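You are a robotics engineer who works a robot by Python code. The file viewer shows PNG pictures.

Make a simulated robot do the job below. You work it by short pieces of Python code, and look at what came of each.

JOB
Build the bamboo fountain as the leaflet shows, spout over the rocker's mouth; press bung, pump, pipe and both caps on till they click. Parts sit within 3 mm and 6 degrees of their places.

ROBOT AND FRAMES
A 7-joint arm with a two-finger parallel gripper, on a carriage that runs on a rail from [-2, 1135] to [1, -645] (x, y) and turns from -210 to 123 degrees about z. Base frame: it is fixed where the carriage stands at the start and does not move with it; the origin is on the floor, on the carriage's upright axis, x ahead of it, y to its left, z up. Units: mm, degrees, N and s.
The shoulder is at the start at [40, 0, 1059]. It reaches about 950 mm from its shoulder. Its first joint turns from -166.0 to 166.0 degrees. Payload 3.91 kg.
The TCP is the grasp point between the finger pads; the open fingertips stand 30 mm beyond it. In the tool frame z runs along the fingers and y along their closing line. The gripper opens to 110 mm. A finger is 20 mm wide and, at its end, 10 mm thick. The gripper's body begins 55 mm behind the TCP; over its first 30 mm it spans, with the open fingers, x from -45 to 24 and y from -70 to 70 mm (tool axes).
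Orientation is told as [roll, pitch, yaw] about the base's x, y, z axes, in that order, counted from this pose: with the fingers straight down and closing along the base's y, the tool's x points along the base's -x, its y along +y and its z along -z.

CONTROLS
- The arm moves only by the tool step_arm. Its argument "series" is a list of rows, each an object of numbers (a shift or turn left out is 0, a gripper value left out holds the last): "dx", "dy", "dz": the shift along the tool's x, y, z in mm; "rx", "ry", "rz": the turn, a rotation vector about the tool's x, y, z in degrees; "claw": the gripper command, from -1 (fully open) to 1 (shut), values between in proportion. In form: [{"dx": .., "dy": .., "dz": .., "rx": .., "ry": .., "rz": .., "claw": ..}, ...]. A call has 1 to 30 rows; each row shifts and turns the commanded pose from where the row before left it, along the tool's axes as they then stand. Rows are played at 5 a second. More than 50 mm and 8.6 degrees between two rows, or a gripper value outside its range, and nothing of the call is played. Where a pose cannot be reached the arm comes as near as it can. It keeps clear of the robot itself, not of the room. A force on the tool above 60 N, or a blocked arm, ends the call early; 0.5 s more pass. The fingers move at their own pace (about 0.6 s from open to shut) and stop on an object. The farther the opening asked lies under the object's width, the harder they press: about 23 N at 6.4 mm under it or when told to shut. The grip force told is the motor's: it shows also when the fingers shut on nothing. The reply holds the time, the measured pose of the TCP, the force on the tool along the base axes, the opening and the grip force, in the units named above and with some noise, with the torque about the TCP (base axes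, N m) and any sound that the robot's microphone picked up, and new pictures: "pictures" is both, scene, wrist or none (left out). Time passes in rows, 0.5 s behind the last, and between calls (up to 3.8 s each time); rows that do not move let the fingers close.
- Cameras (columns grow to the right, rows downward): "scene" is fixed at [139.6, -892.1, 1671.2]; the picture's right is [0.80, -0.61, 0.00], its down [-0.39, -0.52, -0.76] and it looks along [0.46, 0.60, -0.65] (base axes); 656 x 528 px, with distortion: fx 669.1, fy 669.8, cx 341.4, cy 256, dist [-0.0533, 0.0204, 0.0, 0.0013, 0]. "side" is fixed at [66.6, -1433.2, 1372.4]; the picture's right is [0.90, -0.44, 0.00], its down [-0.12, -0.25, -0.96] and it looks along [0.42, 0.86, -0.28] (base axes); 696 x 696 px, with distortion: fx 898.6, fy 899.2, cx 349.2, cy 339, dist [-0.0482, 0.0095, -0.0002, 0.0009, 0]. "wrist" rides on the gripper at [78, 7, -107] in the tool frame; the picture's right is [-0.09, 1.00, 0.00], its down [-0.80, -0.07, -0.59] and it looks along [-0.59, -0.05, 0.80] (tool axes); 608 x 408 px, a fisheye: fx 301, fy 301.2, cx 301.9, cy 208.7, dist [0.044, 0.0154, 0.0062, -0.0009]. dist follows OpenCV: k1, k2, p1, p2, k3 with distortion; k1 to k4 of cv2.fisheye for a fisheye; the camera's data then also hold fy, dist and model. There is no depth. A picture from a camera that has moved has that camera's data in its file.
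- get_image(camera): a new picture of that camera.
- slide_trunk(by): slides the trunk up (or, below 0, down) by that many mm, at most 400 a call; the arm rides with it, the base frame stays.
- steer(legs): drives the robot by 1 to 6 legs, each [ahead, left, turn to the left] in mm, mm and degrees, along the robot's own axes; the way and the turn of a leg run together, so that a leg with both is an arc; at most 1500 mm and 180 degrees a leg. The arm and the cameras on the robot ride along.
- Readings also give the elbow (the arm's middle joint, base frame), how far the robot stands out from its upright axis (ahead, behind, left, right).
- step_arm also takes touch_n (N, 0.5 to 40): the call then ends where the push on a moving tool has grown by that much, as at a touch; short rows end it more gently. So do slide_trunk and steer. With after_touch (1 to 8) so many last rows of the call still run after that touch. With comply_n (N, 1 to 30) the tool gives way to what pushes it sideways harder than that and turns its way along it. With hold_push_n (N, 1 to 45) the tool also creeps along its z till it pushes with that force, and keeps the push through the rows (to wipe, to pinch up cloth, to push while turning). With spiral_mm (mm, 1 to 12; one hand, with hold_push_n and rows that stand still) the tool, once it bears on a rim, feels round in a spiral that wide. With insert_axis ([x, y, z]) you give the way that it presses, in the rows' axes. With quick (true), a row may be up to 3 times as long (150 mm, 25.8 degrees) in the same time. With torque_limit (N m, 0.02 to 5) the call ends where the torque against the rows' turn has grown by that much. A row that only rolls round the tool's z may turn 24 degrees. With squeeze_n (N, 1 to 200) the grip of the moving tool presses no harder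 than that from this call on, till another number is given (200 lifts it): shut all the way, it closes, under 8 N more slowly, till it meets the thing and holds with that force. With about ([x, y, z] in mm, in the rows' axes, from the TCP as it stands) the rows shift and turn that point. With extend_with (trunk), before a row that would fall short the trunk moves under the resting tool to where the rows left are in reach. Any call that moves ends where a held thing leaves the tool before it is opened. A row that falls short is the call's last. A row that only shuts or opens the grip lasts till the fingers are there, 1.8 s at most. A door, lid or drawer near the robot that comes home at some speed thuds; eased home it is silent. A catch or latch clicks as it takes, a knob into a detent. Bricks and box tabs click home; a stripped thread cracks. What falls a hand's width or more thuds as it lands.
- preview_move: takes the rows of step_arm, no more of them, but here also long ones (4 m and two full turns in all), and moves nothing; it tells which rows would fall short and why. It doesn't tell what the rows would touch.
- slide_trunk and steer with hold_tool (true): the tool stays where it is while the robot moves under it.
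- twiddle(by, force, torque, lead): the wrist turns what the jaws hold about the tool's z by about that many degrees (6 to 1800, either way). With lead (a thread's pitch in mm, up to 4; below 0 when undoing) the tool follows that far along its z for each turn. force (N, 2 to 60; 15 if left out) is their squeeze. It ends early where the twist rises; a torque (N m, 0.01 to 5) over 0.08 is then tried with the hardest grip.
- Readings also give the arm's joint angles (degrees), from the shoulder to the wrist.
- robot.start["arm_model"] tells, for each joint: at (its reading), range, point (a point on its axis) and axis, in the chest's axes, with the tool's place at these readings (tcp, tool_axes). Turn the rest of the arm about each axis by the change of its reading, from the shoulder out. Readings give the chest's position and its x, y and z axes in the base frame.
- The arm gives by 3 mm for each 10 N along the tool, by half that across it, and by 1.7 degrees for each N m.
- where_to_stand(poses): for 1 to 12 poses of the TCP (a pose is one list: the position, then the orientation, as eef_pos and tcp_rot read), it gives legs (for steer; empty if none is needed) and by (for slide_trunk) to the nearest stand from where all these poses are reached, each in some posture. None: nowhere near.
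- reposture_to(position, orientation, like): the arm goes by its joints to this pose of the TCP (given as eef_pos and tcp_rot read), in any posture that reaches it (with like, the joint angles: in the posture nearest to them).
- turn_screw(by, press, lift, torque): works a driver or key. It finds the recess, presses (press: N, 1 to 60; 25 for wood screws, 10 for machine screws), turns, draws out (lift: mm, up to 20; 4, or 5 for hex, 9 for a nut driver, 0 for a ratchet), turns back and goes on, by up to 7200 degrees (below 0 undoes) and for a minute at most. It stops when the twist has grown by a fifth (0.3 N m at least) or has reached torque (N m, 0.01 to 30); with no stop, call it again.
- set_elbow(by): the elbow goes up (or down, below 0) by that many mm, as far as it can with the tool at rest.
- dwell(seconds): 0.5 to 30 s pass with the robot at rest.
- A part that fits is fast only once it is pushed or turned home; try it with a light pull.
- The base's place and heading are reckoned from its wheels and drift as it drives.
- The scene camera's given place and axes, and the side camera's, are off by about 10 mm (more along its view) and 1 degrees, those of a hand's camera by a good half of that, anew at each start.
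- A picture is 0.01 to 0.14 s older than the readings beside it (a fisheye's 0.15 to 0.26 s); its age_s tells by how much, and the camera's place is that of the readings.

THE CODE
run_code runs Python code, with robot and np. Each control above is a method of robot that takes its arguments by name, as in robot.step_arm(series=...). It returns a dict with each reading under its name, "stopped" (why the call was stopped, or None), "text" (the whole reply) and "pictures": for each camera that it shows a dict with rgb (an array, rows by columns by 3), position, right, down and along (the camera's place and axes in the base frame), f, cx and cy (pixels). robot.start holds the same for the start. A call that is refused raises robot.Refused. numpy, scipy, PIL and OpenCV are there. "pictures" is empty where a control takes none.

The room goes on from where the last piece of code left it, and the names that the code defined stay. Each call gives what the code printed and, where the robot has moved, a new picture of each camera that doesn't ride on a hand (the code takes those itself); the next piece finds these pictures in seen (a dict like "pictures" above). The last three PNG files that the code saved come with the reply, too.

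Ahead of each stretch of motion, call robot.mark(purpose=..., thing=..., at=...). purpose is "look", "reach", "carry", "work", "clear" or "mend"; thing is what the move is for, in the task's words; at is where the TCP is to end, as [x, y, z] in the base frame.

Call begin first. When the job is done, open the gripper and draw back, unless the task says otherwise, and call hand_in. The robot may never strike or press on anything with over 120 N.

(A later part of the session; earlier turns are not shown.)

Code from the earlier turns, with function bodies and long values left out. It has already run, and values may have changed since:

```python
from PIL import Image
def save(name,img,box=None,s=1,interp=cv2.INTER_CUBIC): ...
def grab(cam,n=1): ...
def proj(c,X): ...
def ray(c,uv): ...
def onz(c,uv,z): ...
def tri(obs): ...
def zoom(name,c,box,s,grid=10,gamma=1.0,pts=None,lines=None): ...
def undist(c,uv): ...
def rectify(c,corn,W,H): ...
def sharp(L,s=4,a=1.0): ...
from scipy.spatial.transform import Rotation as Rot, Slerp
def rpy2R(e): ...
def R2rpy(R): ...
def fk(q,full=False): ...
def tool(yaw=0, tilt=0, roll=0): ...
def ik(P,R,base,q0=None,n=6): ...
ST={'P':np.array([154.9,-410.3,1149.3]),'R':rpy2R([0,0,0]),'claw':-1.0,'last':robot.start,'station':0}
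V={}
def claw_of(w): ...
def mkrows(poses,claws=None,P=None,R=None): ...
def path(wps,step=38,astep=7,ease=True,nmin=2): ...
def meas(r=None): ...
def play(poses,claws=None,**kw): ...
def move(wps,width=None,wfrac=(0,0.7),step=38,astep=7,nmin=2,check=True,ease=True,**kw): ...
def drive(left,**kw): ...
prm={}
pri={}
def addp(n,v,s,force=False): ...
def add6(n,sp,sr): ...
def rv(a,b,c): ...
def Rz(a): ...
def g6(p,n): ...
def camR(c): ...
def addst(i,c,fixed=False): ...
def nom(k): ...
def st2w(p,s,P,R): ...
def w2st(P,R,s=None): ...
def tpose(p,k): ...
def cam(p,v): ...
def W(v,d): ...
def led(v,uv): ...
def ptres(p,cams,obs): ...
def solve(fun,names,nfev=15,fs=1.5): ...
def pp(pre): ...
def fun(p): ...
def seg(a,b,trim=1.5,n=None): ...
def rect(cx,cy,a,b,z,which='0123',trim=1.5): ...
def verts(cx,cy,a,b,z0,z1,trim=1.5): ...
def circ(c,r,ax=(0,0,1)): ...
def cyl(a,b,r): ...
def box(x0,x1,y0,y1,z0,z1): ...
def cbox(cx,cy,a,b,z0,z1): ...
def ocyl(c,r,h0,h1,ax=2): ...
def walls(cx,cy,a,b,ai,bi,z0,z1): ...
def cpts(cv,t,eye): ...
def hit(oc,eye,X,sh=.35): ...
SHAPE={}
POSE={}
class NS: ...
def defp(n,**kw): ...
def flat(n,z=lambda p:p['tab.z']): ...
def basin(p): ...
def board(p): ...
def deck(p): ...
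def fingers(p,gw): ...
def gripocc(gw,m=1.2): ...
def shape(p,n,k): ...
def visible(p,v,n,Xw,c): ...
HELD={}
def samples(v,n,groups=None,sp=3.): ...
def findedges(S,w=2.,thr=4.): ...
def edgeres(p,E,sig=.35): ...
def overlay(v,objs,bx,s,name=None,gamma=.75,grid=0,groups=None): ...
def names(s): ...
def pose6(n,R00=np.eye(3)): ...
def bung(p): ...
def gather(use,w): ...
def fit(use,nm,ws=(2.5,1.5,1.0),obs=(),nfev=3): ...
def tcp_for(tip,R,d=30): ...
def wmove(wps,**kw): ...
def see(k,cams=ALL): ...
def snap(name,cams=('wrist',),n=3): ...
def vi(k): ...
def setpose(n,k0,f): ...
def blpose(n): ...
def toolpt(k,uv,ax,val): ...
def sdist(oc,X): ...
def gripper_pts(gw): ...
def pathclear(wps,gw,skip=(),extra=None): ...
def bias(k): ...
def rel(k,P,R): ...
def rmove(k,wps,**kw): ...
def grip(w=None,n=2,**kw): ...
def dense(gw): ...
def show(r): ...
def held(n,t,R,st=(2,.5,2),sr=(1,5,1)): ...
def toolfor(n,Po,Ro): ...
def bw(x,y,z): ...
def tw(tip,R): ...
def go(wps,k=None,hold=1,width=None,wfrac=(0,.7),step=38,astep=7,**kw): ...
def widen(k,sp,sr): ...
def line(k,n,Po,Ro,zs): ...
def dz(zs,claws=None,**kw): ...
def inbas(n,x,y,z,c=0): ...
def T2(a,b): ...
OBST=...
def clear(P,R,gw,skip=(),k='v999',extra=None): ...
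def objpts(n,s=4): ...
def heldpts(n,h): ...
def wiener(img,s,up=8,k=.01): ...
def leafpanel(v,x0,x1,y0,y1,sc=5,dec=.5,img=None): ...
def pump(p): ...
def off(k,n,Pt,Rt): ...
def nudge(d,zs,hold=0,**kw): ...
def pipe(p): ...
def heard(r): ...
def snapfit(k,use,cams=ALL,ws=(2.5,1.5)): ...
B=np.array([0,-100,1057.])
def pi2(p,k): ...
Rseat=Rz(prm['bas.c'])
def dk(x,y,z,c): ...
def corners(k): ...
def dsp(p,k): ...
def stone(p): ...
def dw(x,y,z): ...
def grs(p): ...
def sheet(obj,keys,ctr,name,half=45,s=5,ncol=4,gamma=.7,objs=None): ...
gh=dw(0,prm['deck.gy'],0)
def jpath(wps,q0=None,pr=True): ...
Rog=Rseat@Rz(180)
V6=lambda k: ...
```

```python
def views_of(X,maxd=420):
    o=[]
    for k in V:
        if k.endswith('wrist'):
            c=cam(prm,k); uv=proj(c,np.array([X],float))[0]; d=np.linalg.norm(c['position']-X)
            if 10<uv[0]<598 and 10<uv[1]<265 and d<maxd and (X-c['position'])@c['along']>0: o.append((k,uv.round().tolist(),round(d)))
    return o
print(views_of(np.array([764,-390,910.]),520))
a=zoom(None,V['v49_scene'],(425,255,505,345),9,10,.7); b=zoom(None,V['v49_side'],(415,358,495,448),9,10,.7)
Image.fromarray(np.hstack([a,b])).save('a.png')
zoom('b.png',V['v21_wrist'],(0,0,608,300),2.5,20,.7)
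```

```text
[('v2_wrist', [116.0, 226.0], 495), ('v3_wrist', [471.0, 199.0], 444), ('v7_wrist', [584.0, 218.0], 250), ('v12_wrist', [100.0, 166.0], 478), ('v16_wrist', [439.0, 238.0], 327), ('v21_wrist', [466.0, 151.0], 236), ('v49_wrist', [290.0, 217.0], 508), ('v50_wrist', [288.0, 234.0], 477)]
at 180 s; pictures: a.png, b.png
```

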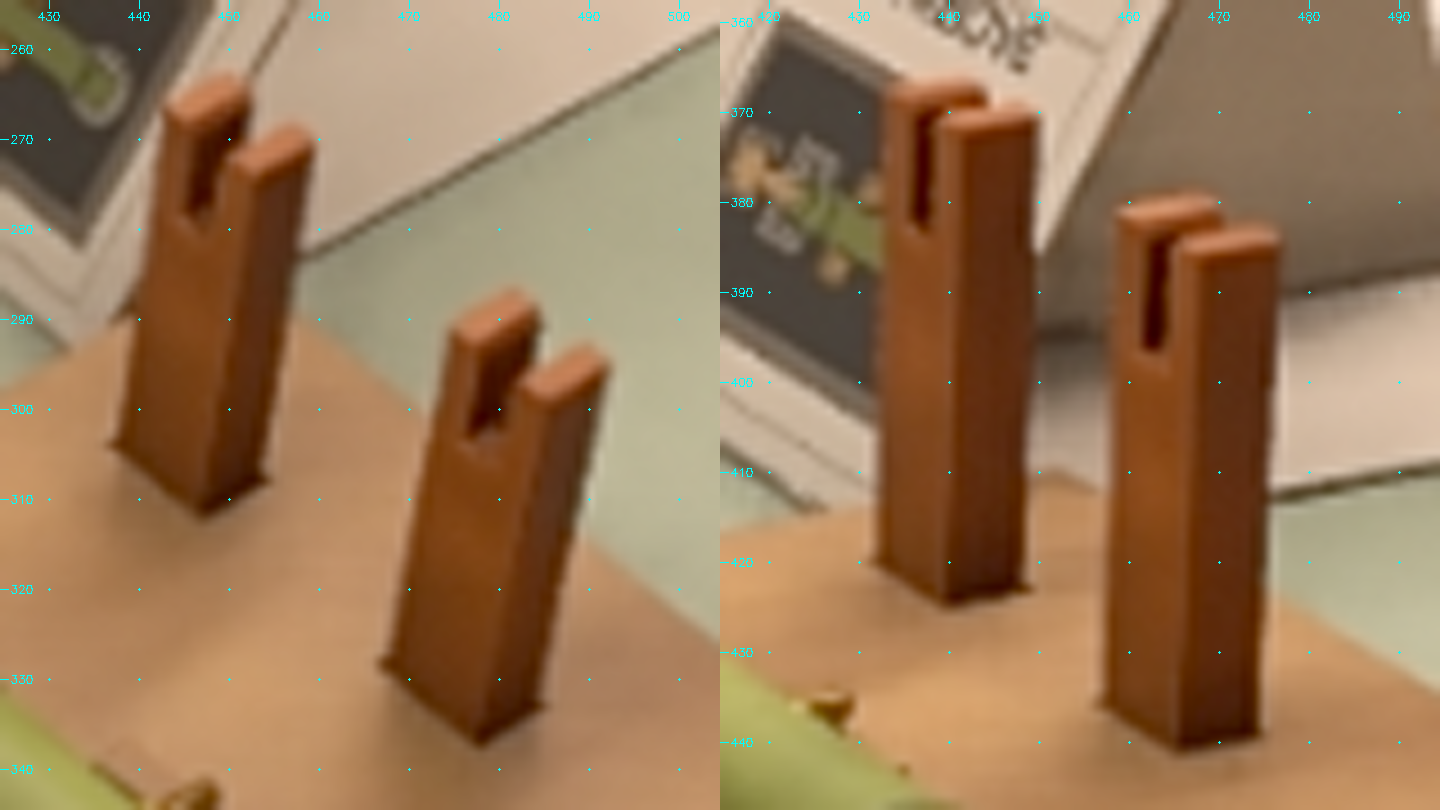

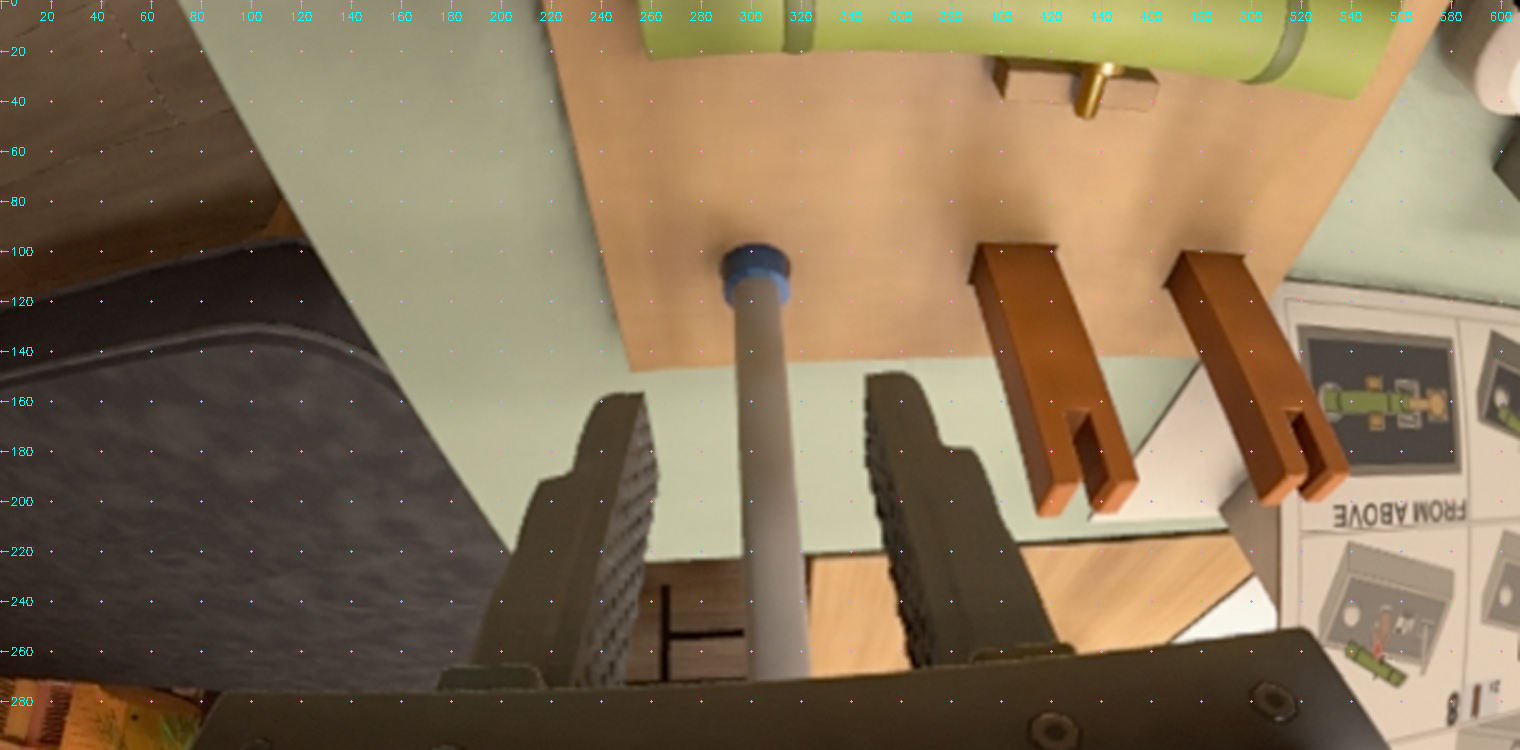

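```python
defp('up',a=(7.5,1),b=(11.5,1),s=(4,1),sd=(21,3),L=(95,8))
def ups(p):
    o=NS(p,'up'); C={}; m=(o.b+o.s)/2; h=(o.b-o.s)/2
    C['v']=verts(0,0,o.a,o.b,-o.L,0,trim=3); C['t']=rect(0,m,o.a,h,0)+rect(0,-m,o.a,h,0); C['sv']=verts(0,0,o.a,o.s,-o.sd,0); C['sb']=rect(0,0,o.a,o.s,-o.sd,trim=1); C['bot']=rect(0,0,o.a,o.b,-o.L)
    return C,[cbox(0,0,o.a,o.b,-o.L,-o.sd),cbox(0,m,o.a,h,-o.sd,0),cbox(0,-m,o.a,h,-o.sd,0)]
SHAPE['u1']=ups; SHAPE['u2']=ups
print(prm['brd.c'])
defp('u1',x=(764,5),y=(-354,5),z=(948.5,3),a=(0,.7),b=(0,.7),c=(prm['brd.c'],3)); defp('u2',x=(763,5),y=(-425,5),z=(948.5,3),a=(0,.7),b=(0,.7),c=(prm['brd.c'],3))
POSE['u1']=pose6('u1'); POSE['u2']=pose6('u2'); OBST.pop('up1',None); OBST.pop('up2',None)
UK=['v21_wrist','v7_wrist','v16_wrist','v3_wrist','v49_wrist','v2_wrist','v49_scene','v49_side']
sheet('u1',UK,(764,-390,910),'a.png',half=66,s=3,objs=['u1','u2'])
```

```text
0.10819784933786486
at 180 s; pictures: a.png
```

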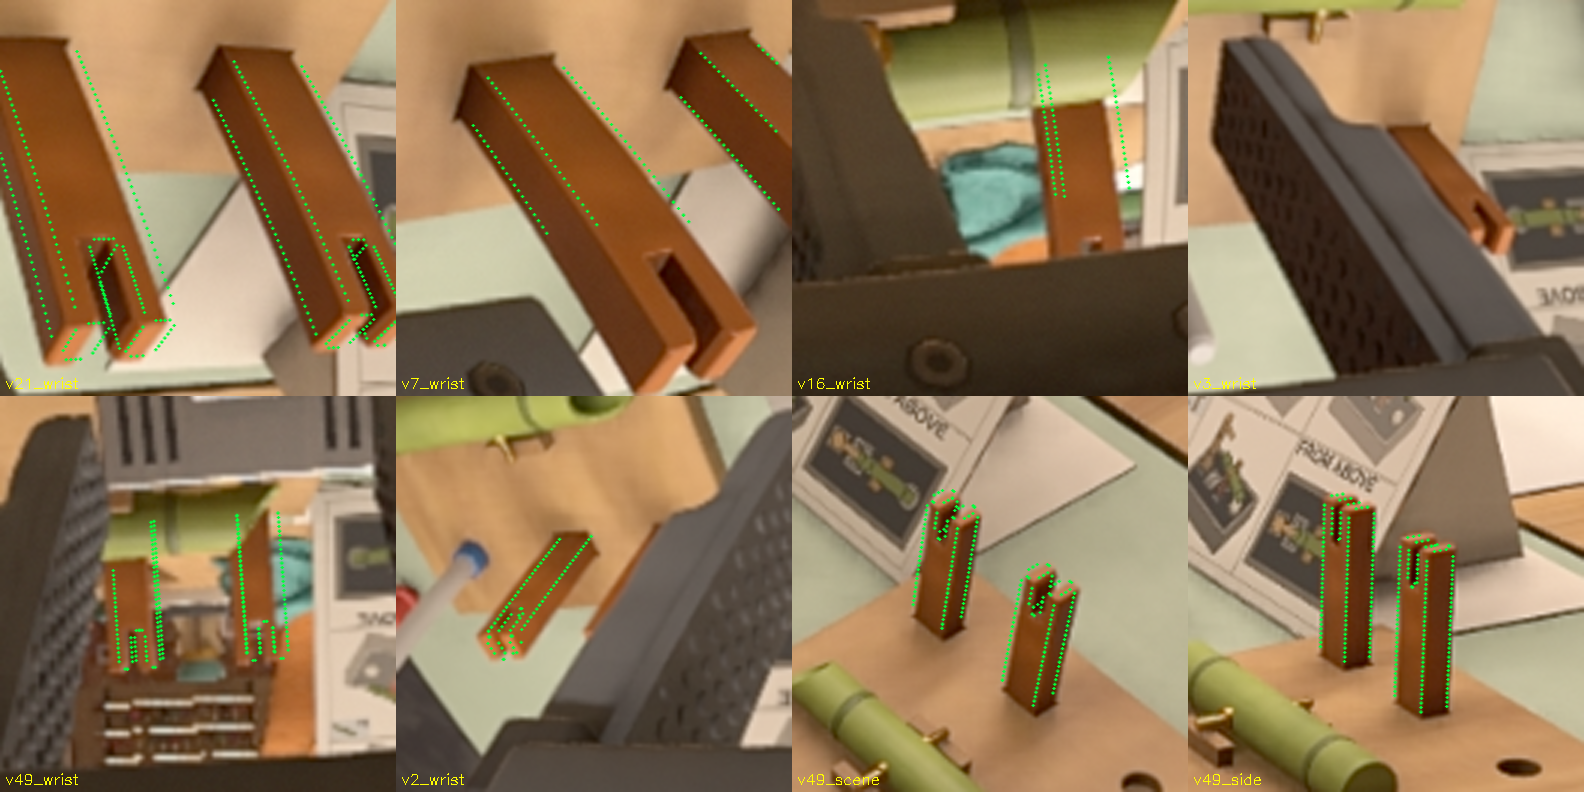

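```python
prm['u1.y']-=2.7; prm['u2.y']-=3.0
use={'v21_wrist':'u1 u2','v7_wrist':'u1 u2','v49_scene':'u1 u2','v49_side':'u1 u2','v2_wrist':'u2'}
fit(use,'u1.x u1.y u1.z u2.x u2.y u2.z',ws=(2.5,2))
fit(use,'u1 u2 up.a up.b up.s up.sd',ws=(2,1.5,1)); pp('u1 u2 up')
sheet('u1',['v21_wrist','v7_wrist','v49_scene','v49_side'],(764,-390,910),'a.png',half=80,s=4,ncol=2,objs=['u1','u2'])
```

```text
w 2.5 n 654 mad 0.46
w 2 n 667 mad 0.47
w 2 n 665 mad 0.3
w 1.5 n 661 mad 0.28
w 1 n 647 mad 0.28
u1 x=761.05(0.23) y=-359.30(0.24) z=950.35(0.16) a=0.05(0.23) b=0.19(0.20) c=-0.25(0.34)
u2 x=761.64(0.14) y=-428.69(0.09) z=949.92(0.10) a=-0.21(0.14) b=0.38(0.17) c=-0.29(0.32)
up a=7.73(0.05) b=11.53(0.06) s=3.60(0.05) sd=21.40(0.13) L=95.00
at 180 s; pictures: a.png
```

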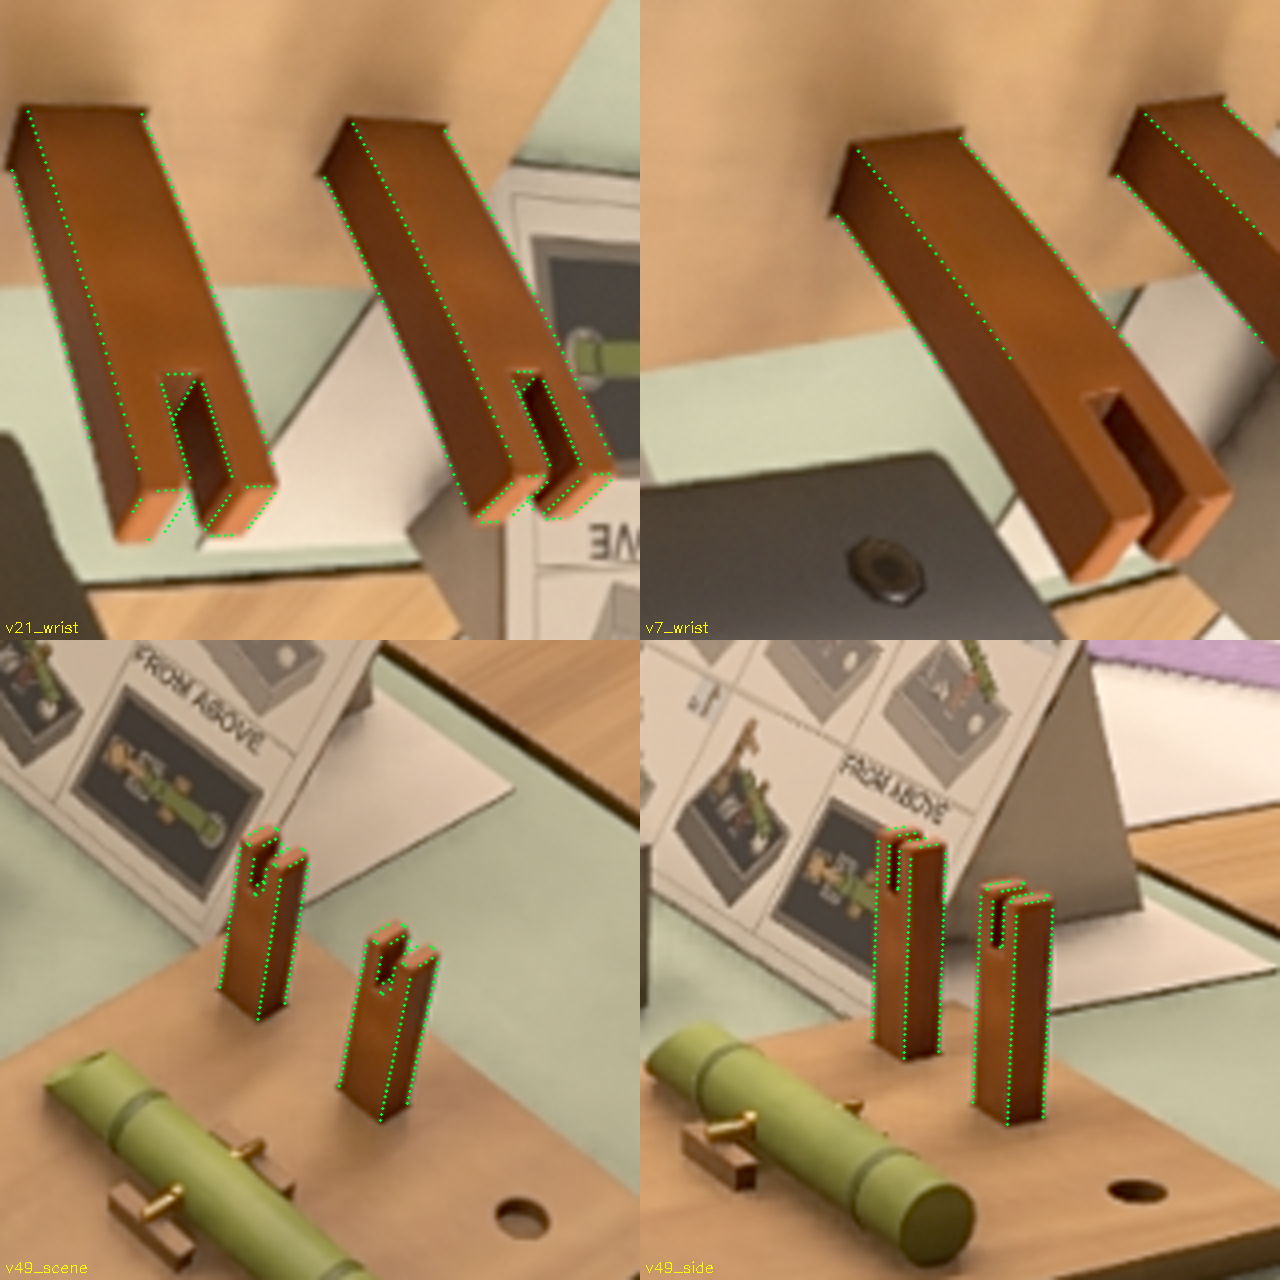

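```python
setpose('gr',54,lambda p,k:(dw(0,p['deck.gy'],0),Rog))
def upgrip(n,tilt=22):
    Pu,Ru=POSE[n](prm,'v999' if False else 'v53'); yaw=prm[n+'.c']; R=tool(yaw,tilt)
    return Pu+[0,0,-22]-10*R[:,2],R
q0=ST['last']['joint angles']
for n in ['u1','u2']:
    for t in (15,22,28):
        Pk,Rk=upgrip(n,t); print(n,t,Pk.round(1),ik(Pk,Rk,B,q0),ik(Pk+[0,0,60],Rk,B,q0),clear(Pk,Rk,44))
Pk,Rk=upgrip('u1',22)
P,R=tpose(prm,'v53')
wp=[(P-45*R[:,2],R),(np.array([650,-200,1030.]),tool(-45,0)),(Pk-50*Rk[:,2]+[0,0,15],Rk),(Pk-40*Rk[:,2],Rk)]
print(pathclear(wp,44))
_=jpath(wp,q0=q0)
```

```text
u1 15 [ 758.5 -359.3  938. ] (np.float64(0.0), array([ 25.,  64.,  11.,  42.,  -5.,  61., -19.])) (np.float64(0.0), array([ 24.,  62.,   9.,  36.,  -3.,  69., -20.])) {'u1': 11.1, 'u2': 20.7, 'leaf': 29.0}
u1 22 [ 757.3 -359.3  937.6] (np.float64(0.0), array([ 29.,  59.,  16.,  54.,  -7.,  48., -19.])) (np.float64(0.0), array([ 28.,  56.,  15.,  50.,  -5.,  55., -19.])) {'u1': 11.1, 'u2': 20.7, 'leaf': 28.3}
u1 28 [ 756.4 -359.3  937.2] (np.float64(0.0), array([ 30.,  56.,  14.,  61.,  -1.,  38., -23.])) (np.float64(0.0), array([ 29.,  52.,  14.,  58.,  -0.,  44., -23.])) {'u1': 11.1, 'u2': 20.7, 'leaf': 27.9}
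u2 15 [ 759.1 -428.7  937.6] (np.float64(2.0), array([ 26.,  78.,   2.,  12.,   5.,  76., -27.])) (np.float64(8.1), array([ 26.,  74.,   2.,  12.,   5.,  79., -26.])) {'u1': 20.7, 'u2': 11.0}
u2 22 [ 757.9 -428.7  937.2] (np.float64(0.0), array([ 31.,  66.,  13.,  38.,  -2.,  56., -27.])) (np.float64(0.0), array([ 30.,  64.,  11.,  32.,  -0.,  64., -27.])) {'u1': 20.7, 'u2': 11.0}
u2 28 [ 756.9 -428.7  936.7] (np.float64(0.0), array([ 32.,  62.,  11.,  49.,   5.,  45., -31.])) (np.float64(0.0), array([ 34.,  59.,  17.,  45.,  -2.,  52., -27.])) {'u1': 20.7, 'u2': 11.0}
{'deck': 12.8, 'gr': 10.4, 'u1': 11.2, 'u2': 25.2}
[12. 36. 10. 92. 21. 57. 70.] 0.0
[13. 34. 10. 91. 21. 60. 70.] 0.0
[13. 33.  9. 89. 17. 63. 66.] 0.0
[13. 34.  9. 86. 13. 65. 63.] 0.0
[13. 35.  8. 83.  9. 67. 58.] 0.0
[13. 36.  8. 80.  5. 68. 54.] 0.0
[13. 37.  8. 77.  2. 69. 49.] 0.0
[13. 38.  7. 74. -2. 70. 44.] 0.0
[14. 39.  7. 72. -5. 69. 39.] 0.0
[16. 40.  8. 71. -6. 67. 32.] 0.0
[18. 41.  9. 69. -7. 64. 24.] 0.0
[21. 43. 11. 66. -8. 62. 16.] 0.0
[24. 46. 12. 63. -9. 60.  8.] 0.0
[27. 48. 14. 60. -9. 58.  0.] 0.0
[29. 50. 16. 57. -9. 56. -8.] 0.0
[ 31.  52.  19.  56.  -9.  53. -15.] 0.0
[ 32.  53.  20.  57. -10.  51. -18.] 0.0
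[ 32.  54.  19.  57. -10.  50. -18.] 0.0
at 180 s; pictures: none, as the robot has not moved
```

```python
Pk,Rk=upgrip('u1',26)
robot.mark(purpose='clear',thing='grate',at=list((P-45*R[:,2]).round()))
r=grip(44,2)
robot.mark(purpose='reach',thing='first upright',at=list(Pk.round()))
wp=[(P-45*R[:,2],R),(np.array([650,-200,1030.]),tool(-45,2)),(Pk-58*Rk[:,2]+[0,4,8],tool(-3,25)),(Pk-42*Rk[:,2],Rk)]
print(pathclear(wp,44))
r=go(wp,None,hold=3)
see('v54'); widen('v54',1.5,.2)
overlay('v54_wrist',['u1','u2','fin'],(150,40,460,280),4,'a.png')
sheet('gr',['v54_scene','v54_side'],gh,'b.png',half=50,s=7,ncol=2,objs=['gr'])
```

```text
t 181.2 pos [594.5, -58.5, 954.7] rot [0.7, 23.4, -85.2] F [0.02, 0.06, 0.02] T [-0.01, -0.01, 0.02] grip 44.3 0.1 q [11, 37, 10, 93, 21, 55, 70] trunk 1058.6
   err [0. 0. 0.] [0. 0. 0.]
{'deck': 12.7, 'gr': 10.4, 'u1': 11.2, 'u2': 25.2}
t 185.5 pos [739.8, -359.8, 977.6] rot [0.1, -25.9, -0.5] F [0.0, -0.27, -0.04] T [-0.01, 0.01, 0.03] grip 44.3 0.0 q [33, 52, 20, 64, -8, 42, -18] trunk 1058.6
   err [1.1 0.7 2.6] [ 0.09  0.1  -0.19]
changed between frames wrist 2009
at 186 s; pictures: scene, side, a.png, b.png
```

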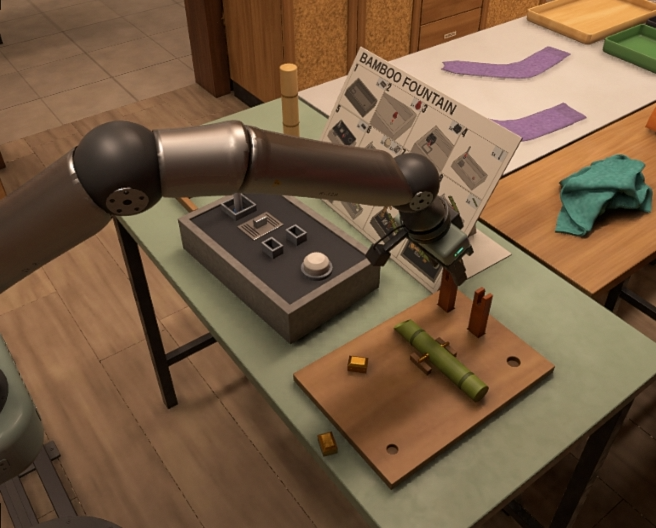

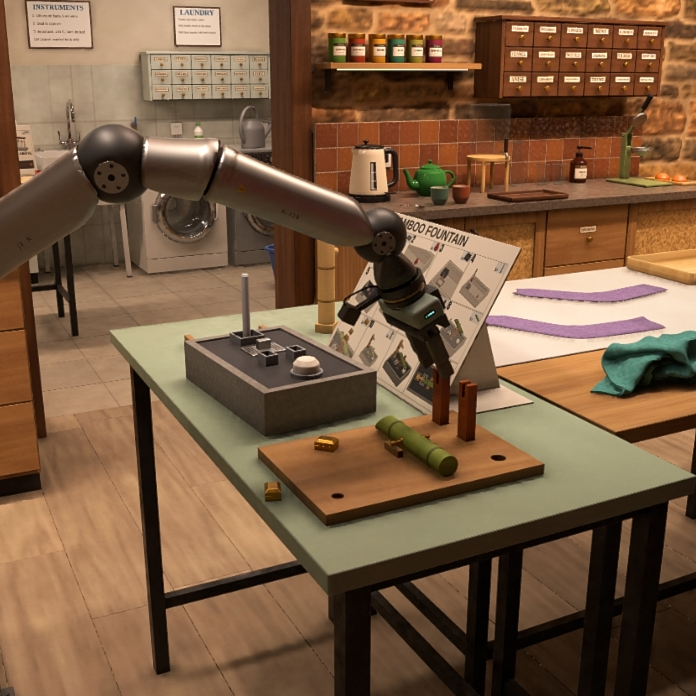

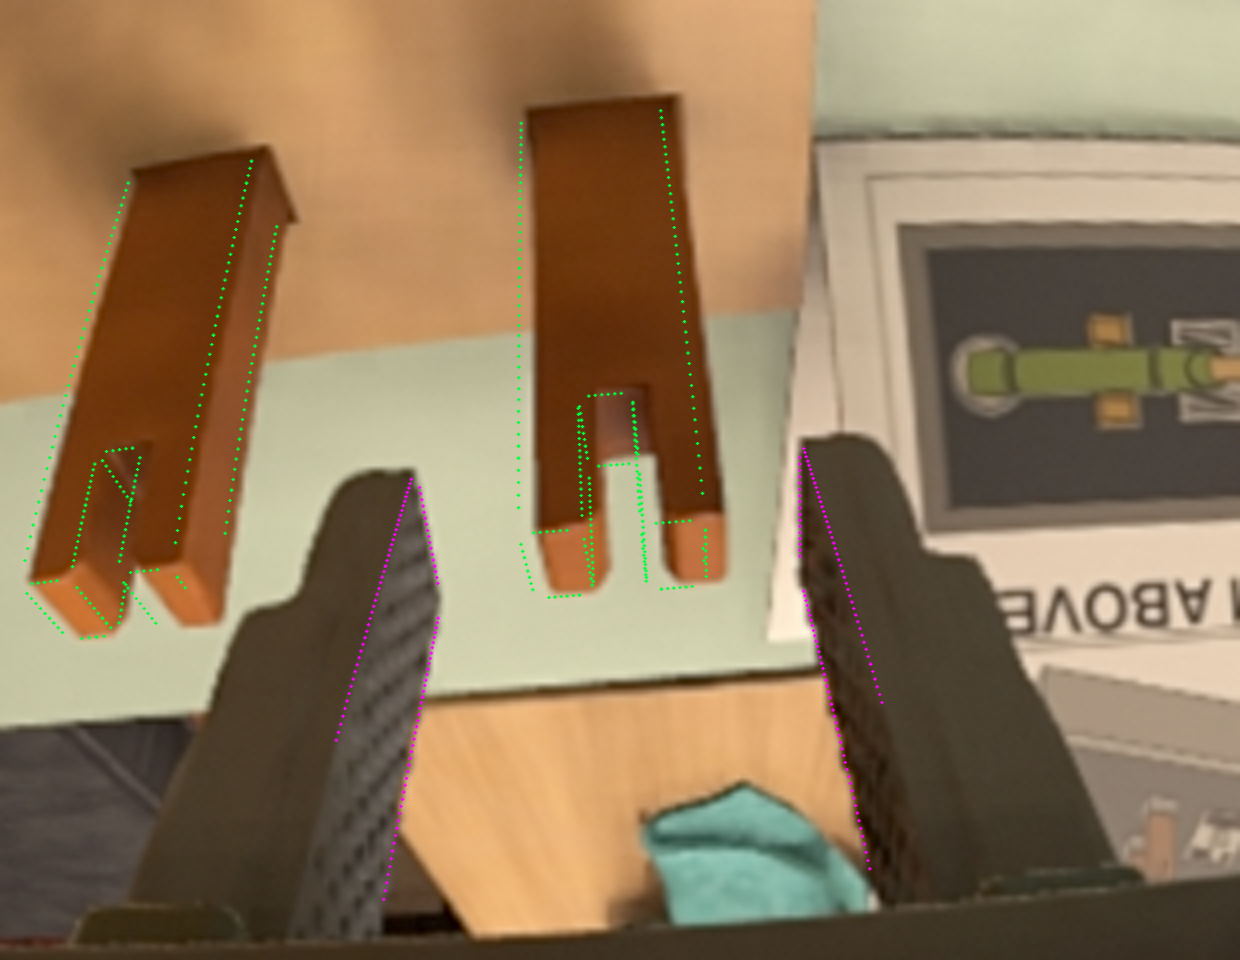

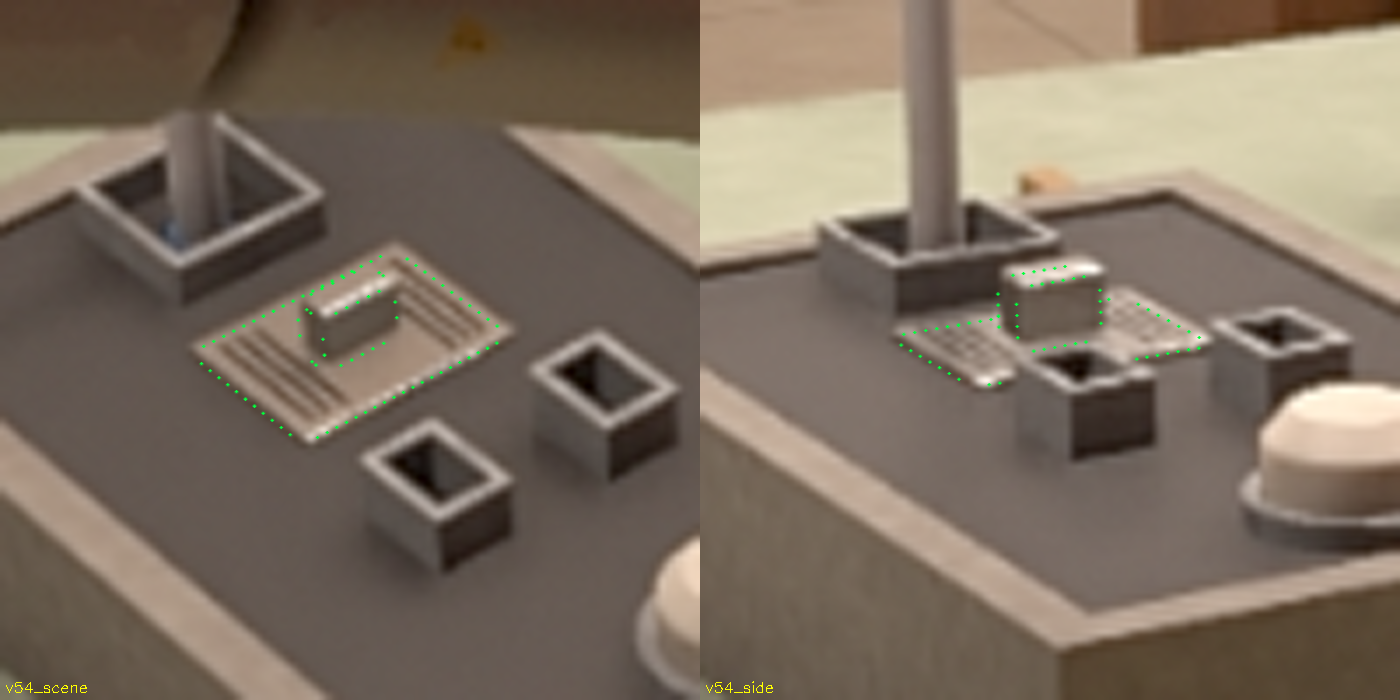

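```python
see('v54'); widen('v54',1.5,.2)
prm['v54.y']=-2; prm['v54.x']=0.7
fit({'v54_wrist':'u1 u2'},'v54.x v54.y v54.z',ws=(2.5,2))
fit({'v54_wrist':'u1 u2 brd','v54_scene':'fin','v54_side':'fin','v21_wrist':'u1 u2','v7_wrist':'u1 u2','v49_scene':'u1 u2','v49_side':'u1 u2'},V6('v54')+' u1 u2 up.a up.b up.s up.sd',ws=(2,1.5,1)); pp('v54 u1 u2 up'); print(bias('v54')[0])
overlay('v54_wrist',['u1','u2','fin','brd'],(150,40,460,280),4,'a.png')
```

```text
w 2.5 n 264 mad 0.52
w 2 n 267 mad 0.52
w 2 n 960 mad 0.33
w 1.5 n 943 mad 0.33
w 1 n 918 mad 0.32
v54 x=0.84(0.22) y=-1.94(0.15) z=-0.01(0.13) a=0.10(0.05) b=-0.13(0.08) c=-0.06(0.09)
u1 x=761.44(0.13) y=-358.85(0.12) z=950.16(0.10) a=-0.02(0.10) b=0.31(0.11) c=-0.39(0.19)
u2 x=761.60(0.15) y=-428.79(0.09) z=950.03(0.10) a=0.13(0.08) b=0.07(0.11) c=-0.67(0.21)
up a=7.70(0.03) b=11.66(0.03) s=3.62(0.03) sd=21.55(0.10) L=95.00
[ 1.81 -1.65  2.18]
at 186 s; pictures: a.png
```

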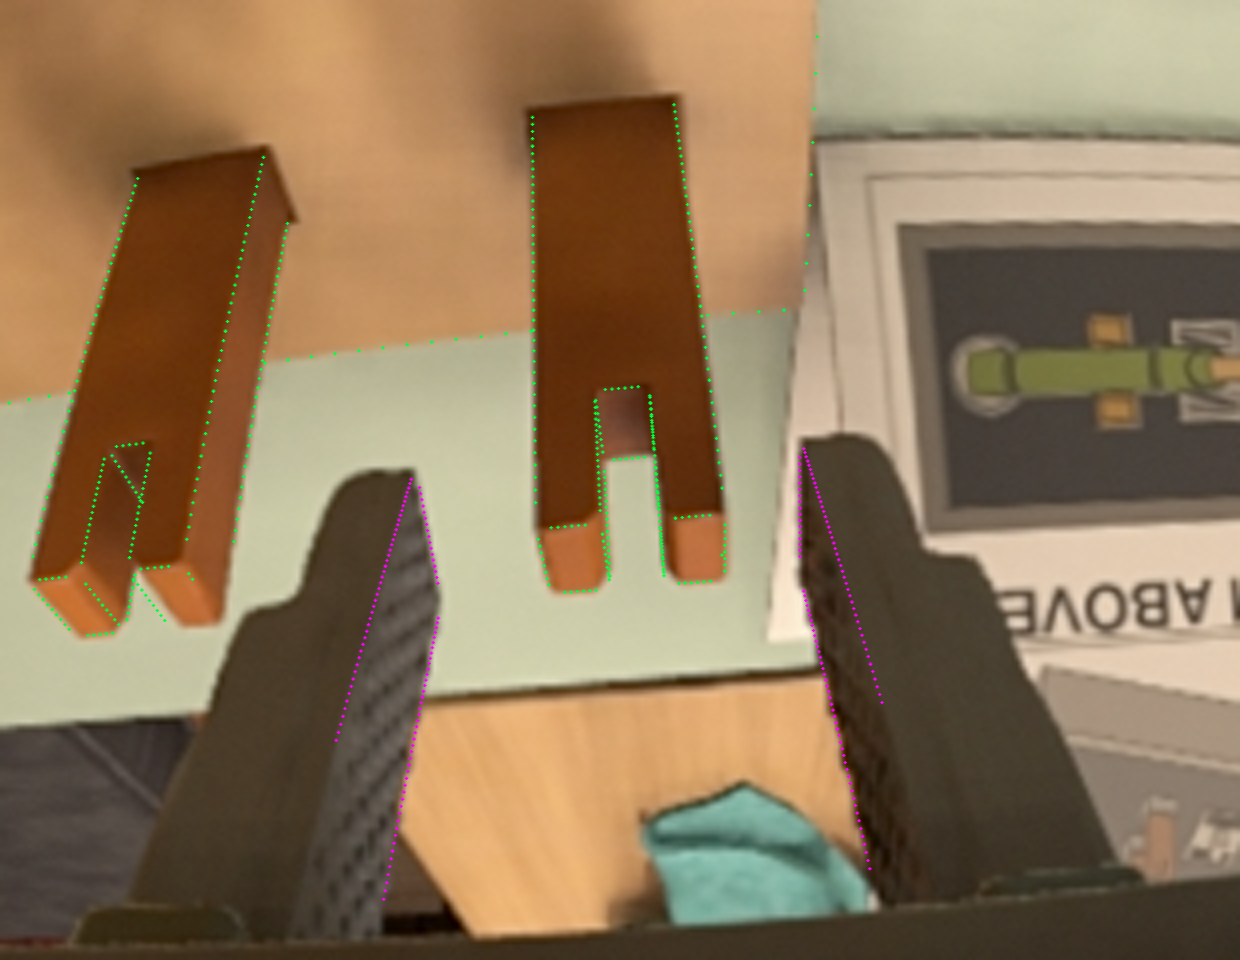

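```python
Pk,Rk=upgrip('u1',26)
r=go([(Pk,Rk)],'v54',hold=3,step=14,width=33,touch_n=4)
see('v55'); widen('v55',1.5,.2)
for c in 'xyzabc': prm['v55.'+c]=prm['v54.'+c]
fit({'v55_wrist':'u1 u2 brd'},V6('v55'),ws=(2,1.5,1))
P,R=tpose(prm,'v55'); print(P-Pk,np.degrees(Rot.from_matrix(R@Rk.T).as_rotvec()))
overlay('v55_wrist',['u1','u2','fin','brd'],(150,40,460,280),3,'a.png')
```

```text
t 188.1 pos [755.4, -358.2, 936.0] rot [0.1, -25.9, -0.5] F [-0.23, 0.19, -0.08] T [-0.01, 0.0, 0.01] grip 33.1 0.0 q [31, 57, 19, 61, -9, 40, -18] trunk 1058.6
   err [-0.2  0.3  1.1] [ 0.24  0.12 -0.24]
w 2 n 371 mad 0.34
w 1.5 n 359 mad 0.35
w 1 n 348 mad 0.35
[-1.69  0.02 -1.3 ] [ 0.14  0.05 -0.09]
at 188 s; pictures: scene, side, a.png
```

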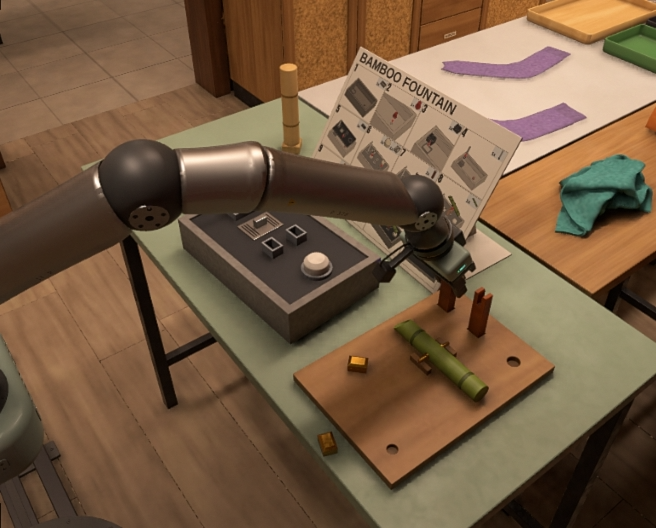

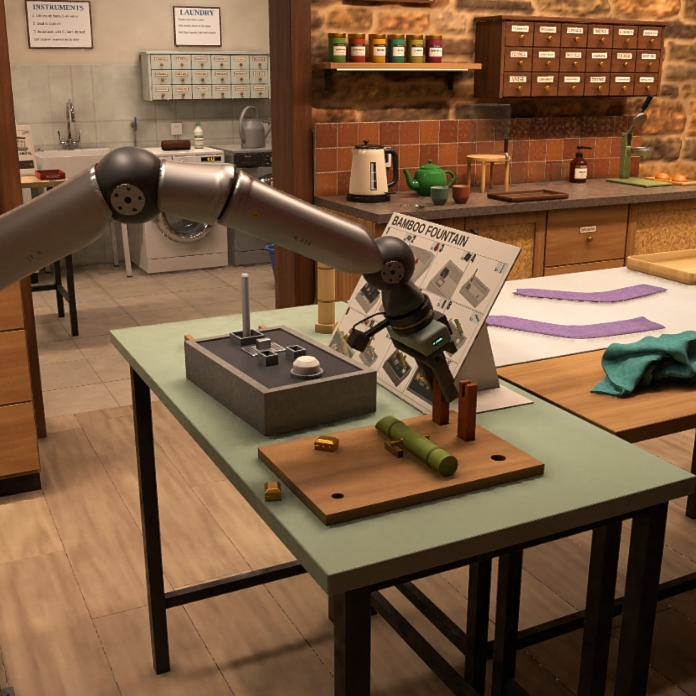

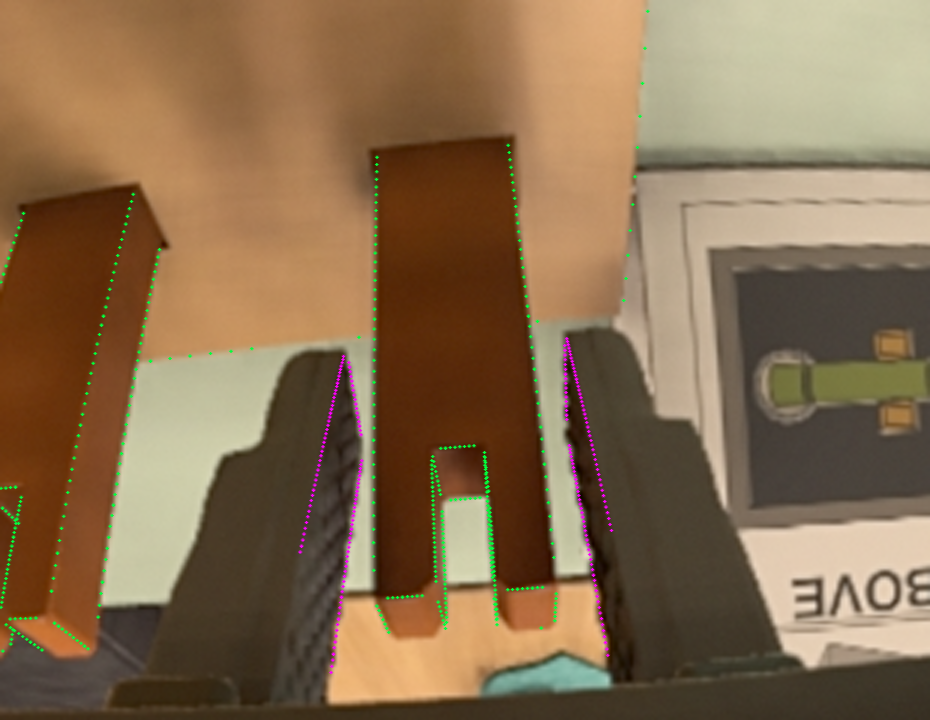

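```python
r=grip(None,2)
Pu,Ru=POSE['u1'](prm,'v55'); P,R=tpose(prm,'v55')
setpose('u1',56,held('h1',R.T@(Pu-P),R.T@Ru,st=(1,.4,1),sr=(.4,1,.4)))
robot.mark(purpose='carry',thing='first upright',at=list(toolfor('h1',dw(26,-25.1,97),Rseat)[0].round()))
r=dz([3,8,14,20,26],touch_n=8)
```

```text
t 188.9 pos [755.3, -358.2, 935.8] rot [-0.3, -26.3, -0.3] F [0.22, 0.22, 0.15] T [-0.01, 0.0, 0.0] grip 23.2 23.2 q [31, 56, 19, 61, -9, 39, -18] trunk 1058.6
   err [-0.3  0.3  0.9] [-0.12 -0.28 -0.22]
t 190.4 pos [755.8, -358.8, 962.1] rot [-0.2, -26.3, -0.4] F [-0.3, -0.6, 0.3] T [0.02, 0.02, 0.0] grip 23.2 23.2 q [31, 55, 19, 60, -8, 42, -18] trunk 1058.6
   err [ 0.2 -0.3  1.2] [-0.03 -0.28 -0.27]
at 190 s; pictures: scene, side
```

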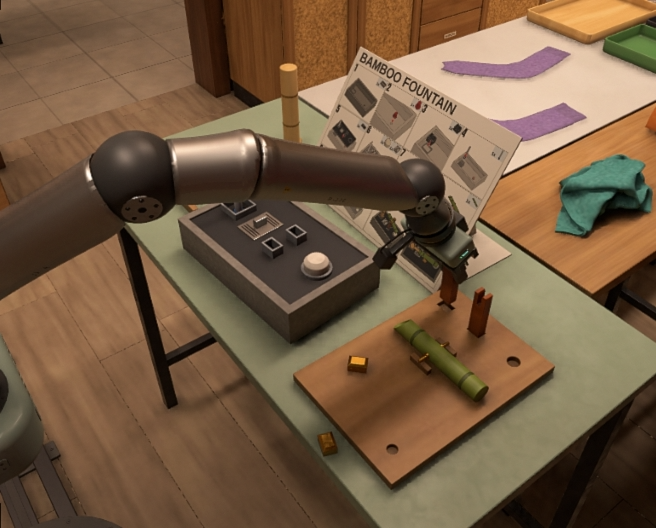

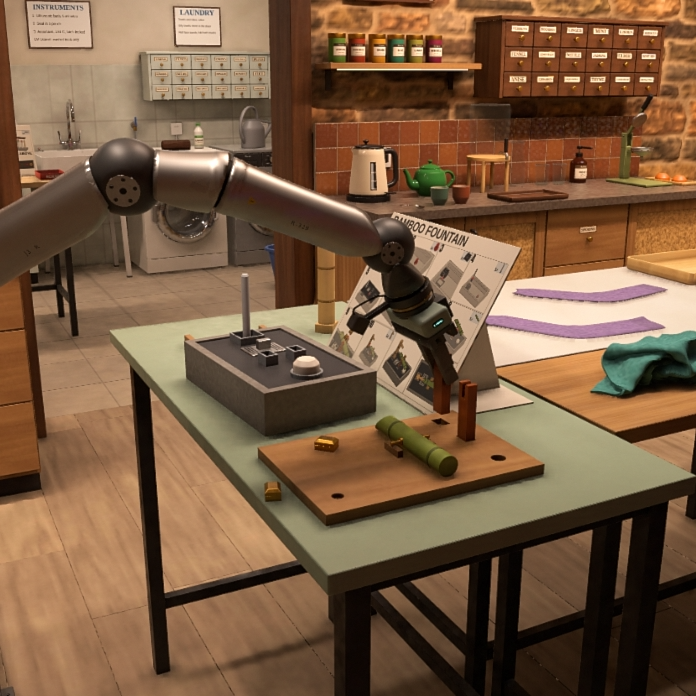

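```python
see('v56'); HELD['v56']='u1'; widen('v56',1.5,.2)
for c in 'xyzabc': prm['v56.'+c]=prm['v55.'+c]
prm['up.L']=97
fit({'v56_wrist':'u1:v,t,sv,sb u2 brd','v56_side':'u1:v fin','v56_scene':'u1:v'},V6('v56')+' h1',ws=(2,1.5,1)); pp('h1')
Pu,Ru=POSE['u1'](prm,'v56')
sheet('u1',['v56_wrist','v56_scene','v56_side'],Pu+[0,0,-92],'a.png',half=30,s=9,ncol=3,objs=['u1'])
sheet(None,['v56_wrist','v56_scene','v56_side'],Pu+[0,0,-92],'b.png',half=30,s=9,ncol=3,gamma=.55)
```

```text
w 2 n 373 mad 0.35
w 1.5 n 383 mad 0.34
w 1 n 378 mad 0.32
h1 x=-12.04(0.21) y=-0.06(0.03) z=-9.97(0.26) a=0.04(0.11) b=0.41(0.23) c=-0.00(0.16)
at 190 s; pictures: a.png, b.png
```

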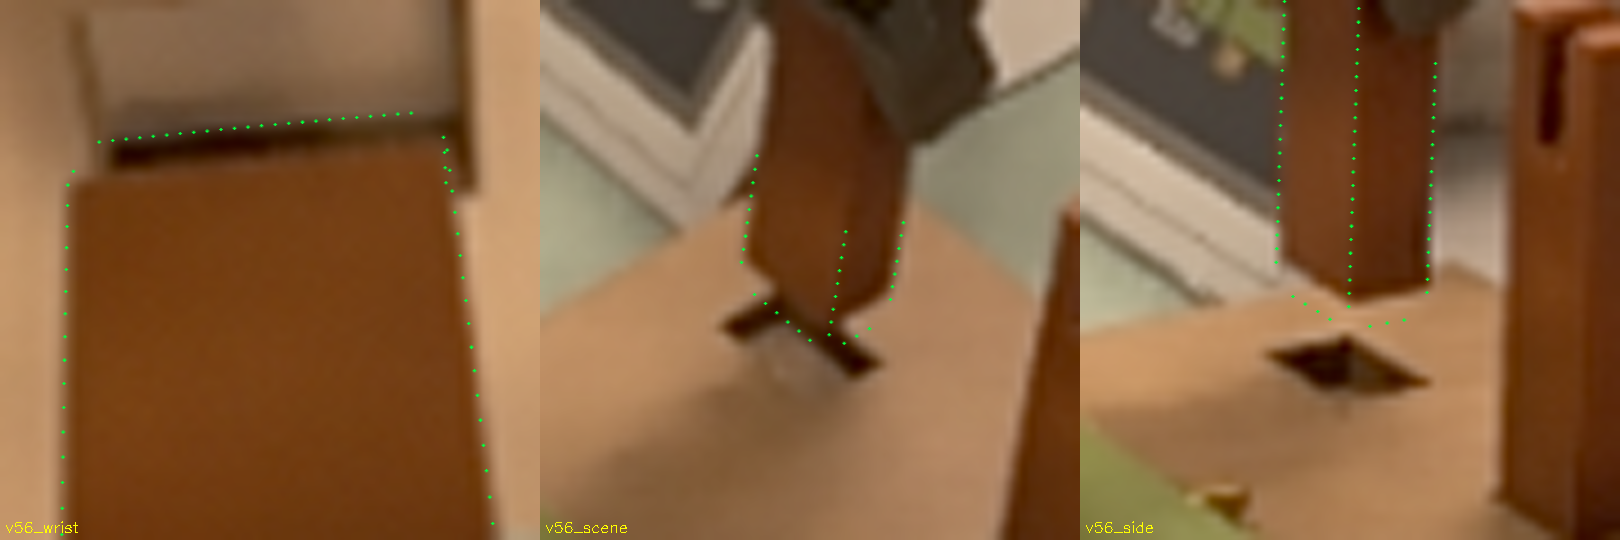

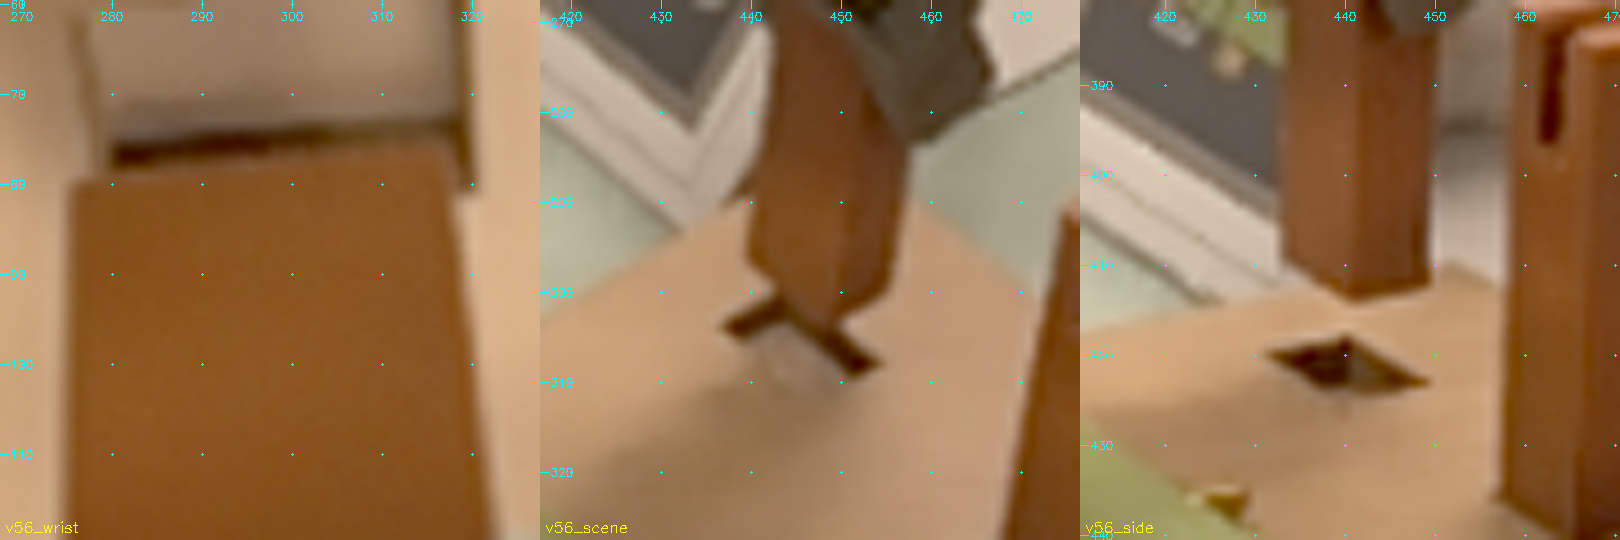

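```python
prm['up.L']=92.5
fit({'v56_wrist':'u1','v56_side':'u1:v,bot','v56_scene':'u1:v,bot'},'up.L h1',ws=(2,1.5,1)); pp('up h1'); pp('deck')
UL=prm['up.L']; UH=prm['deck.uh']
sockF=dw(prm['deck.ux'],prm['deck.uy'],0); sockN=dw(-prm['deck.ux'],prm['deck.uy'],0)
Pp,Rp=toolfor('h1',sockF+[0,0,UL+UH],Rseat); print(Pp,R2rpy(Rp))
P,R=tpose(prm,'v56')
wp=[(P+[-15,8,55],R),(np.array([690,-250,1052.]),tool(2.5,26)),(Pp+[5,-12,30],Rp),(Pp+[0,0,9],Rp)]
print(pathclear(wp,24,skip=('u1',)), pathclear(wp,24,skip=('u1',),extra=heldpts('u1','h1')))
```

```text
w 2 n 219 mad 0.48
w 1.5 n 220 mad 0.45
w 1 n 208 mad 0.47
up a=7.70 b=11.66 s=3.62 sd=21.55 L=93.35(0.28)
h1 x=-12.16(0.20) y=-0.07(0.03) z=-9.79(0.25) a=-0.04(0.11) b=0.72(0.23) c=-0.05(0.16)
deck x=630.24 y=196.11 c=90.06 z=31.01 a=83.96 b=143.72 t=11.03 py=109.85 pa=23.57 pai=20.40 ph=14.46 pr=11.34 gy=44.81 ga=28.66 gb=20.80 ux=26.03 uy=-25.14 ua=11.79 ub=15.73 uai=7.99 ubi=12.05 uh=18.37 ry=-109.93 rr=26.22 rri=21.89 rh=7.41
[ 619.24 -117.93 1013.93] [  0.18 -26.98   4.82]
{'u2': 36.1} {'table': 38.7, 'brd': 23.3, 'leaf': 34.9, 'stone': 39.2, 'deck': 9.0}
at 190 s; pictures: none, as the robot has not moved
```

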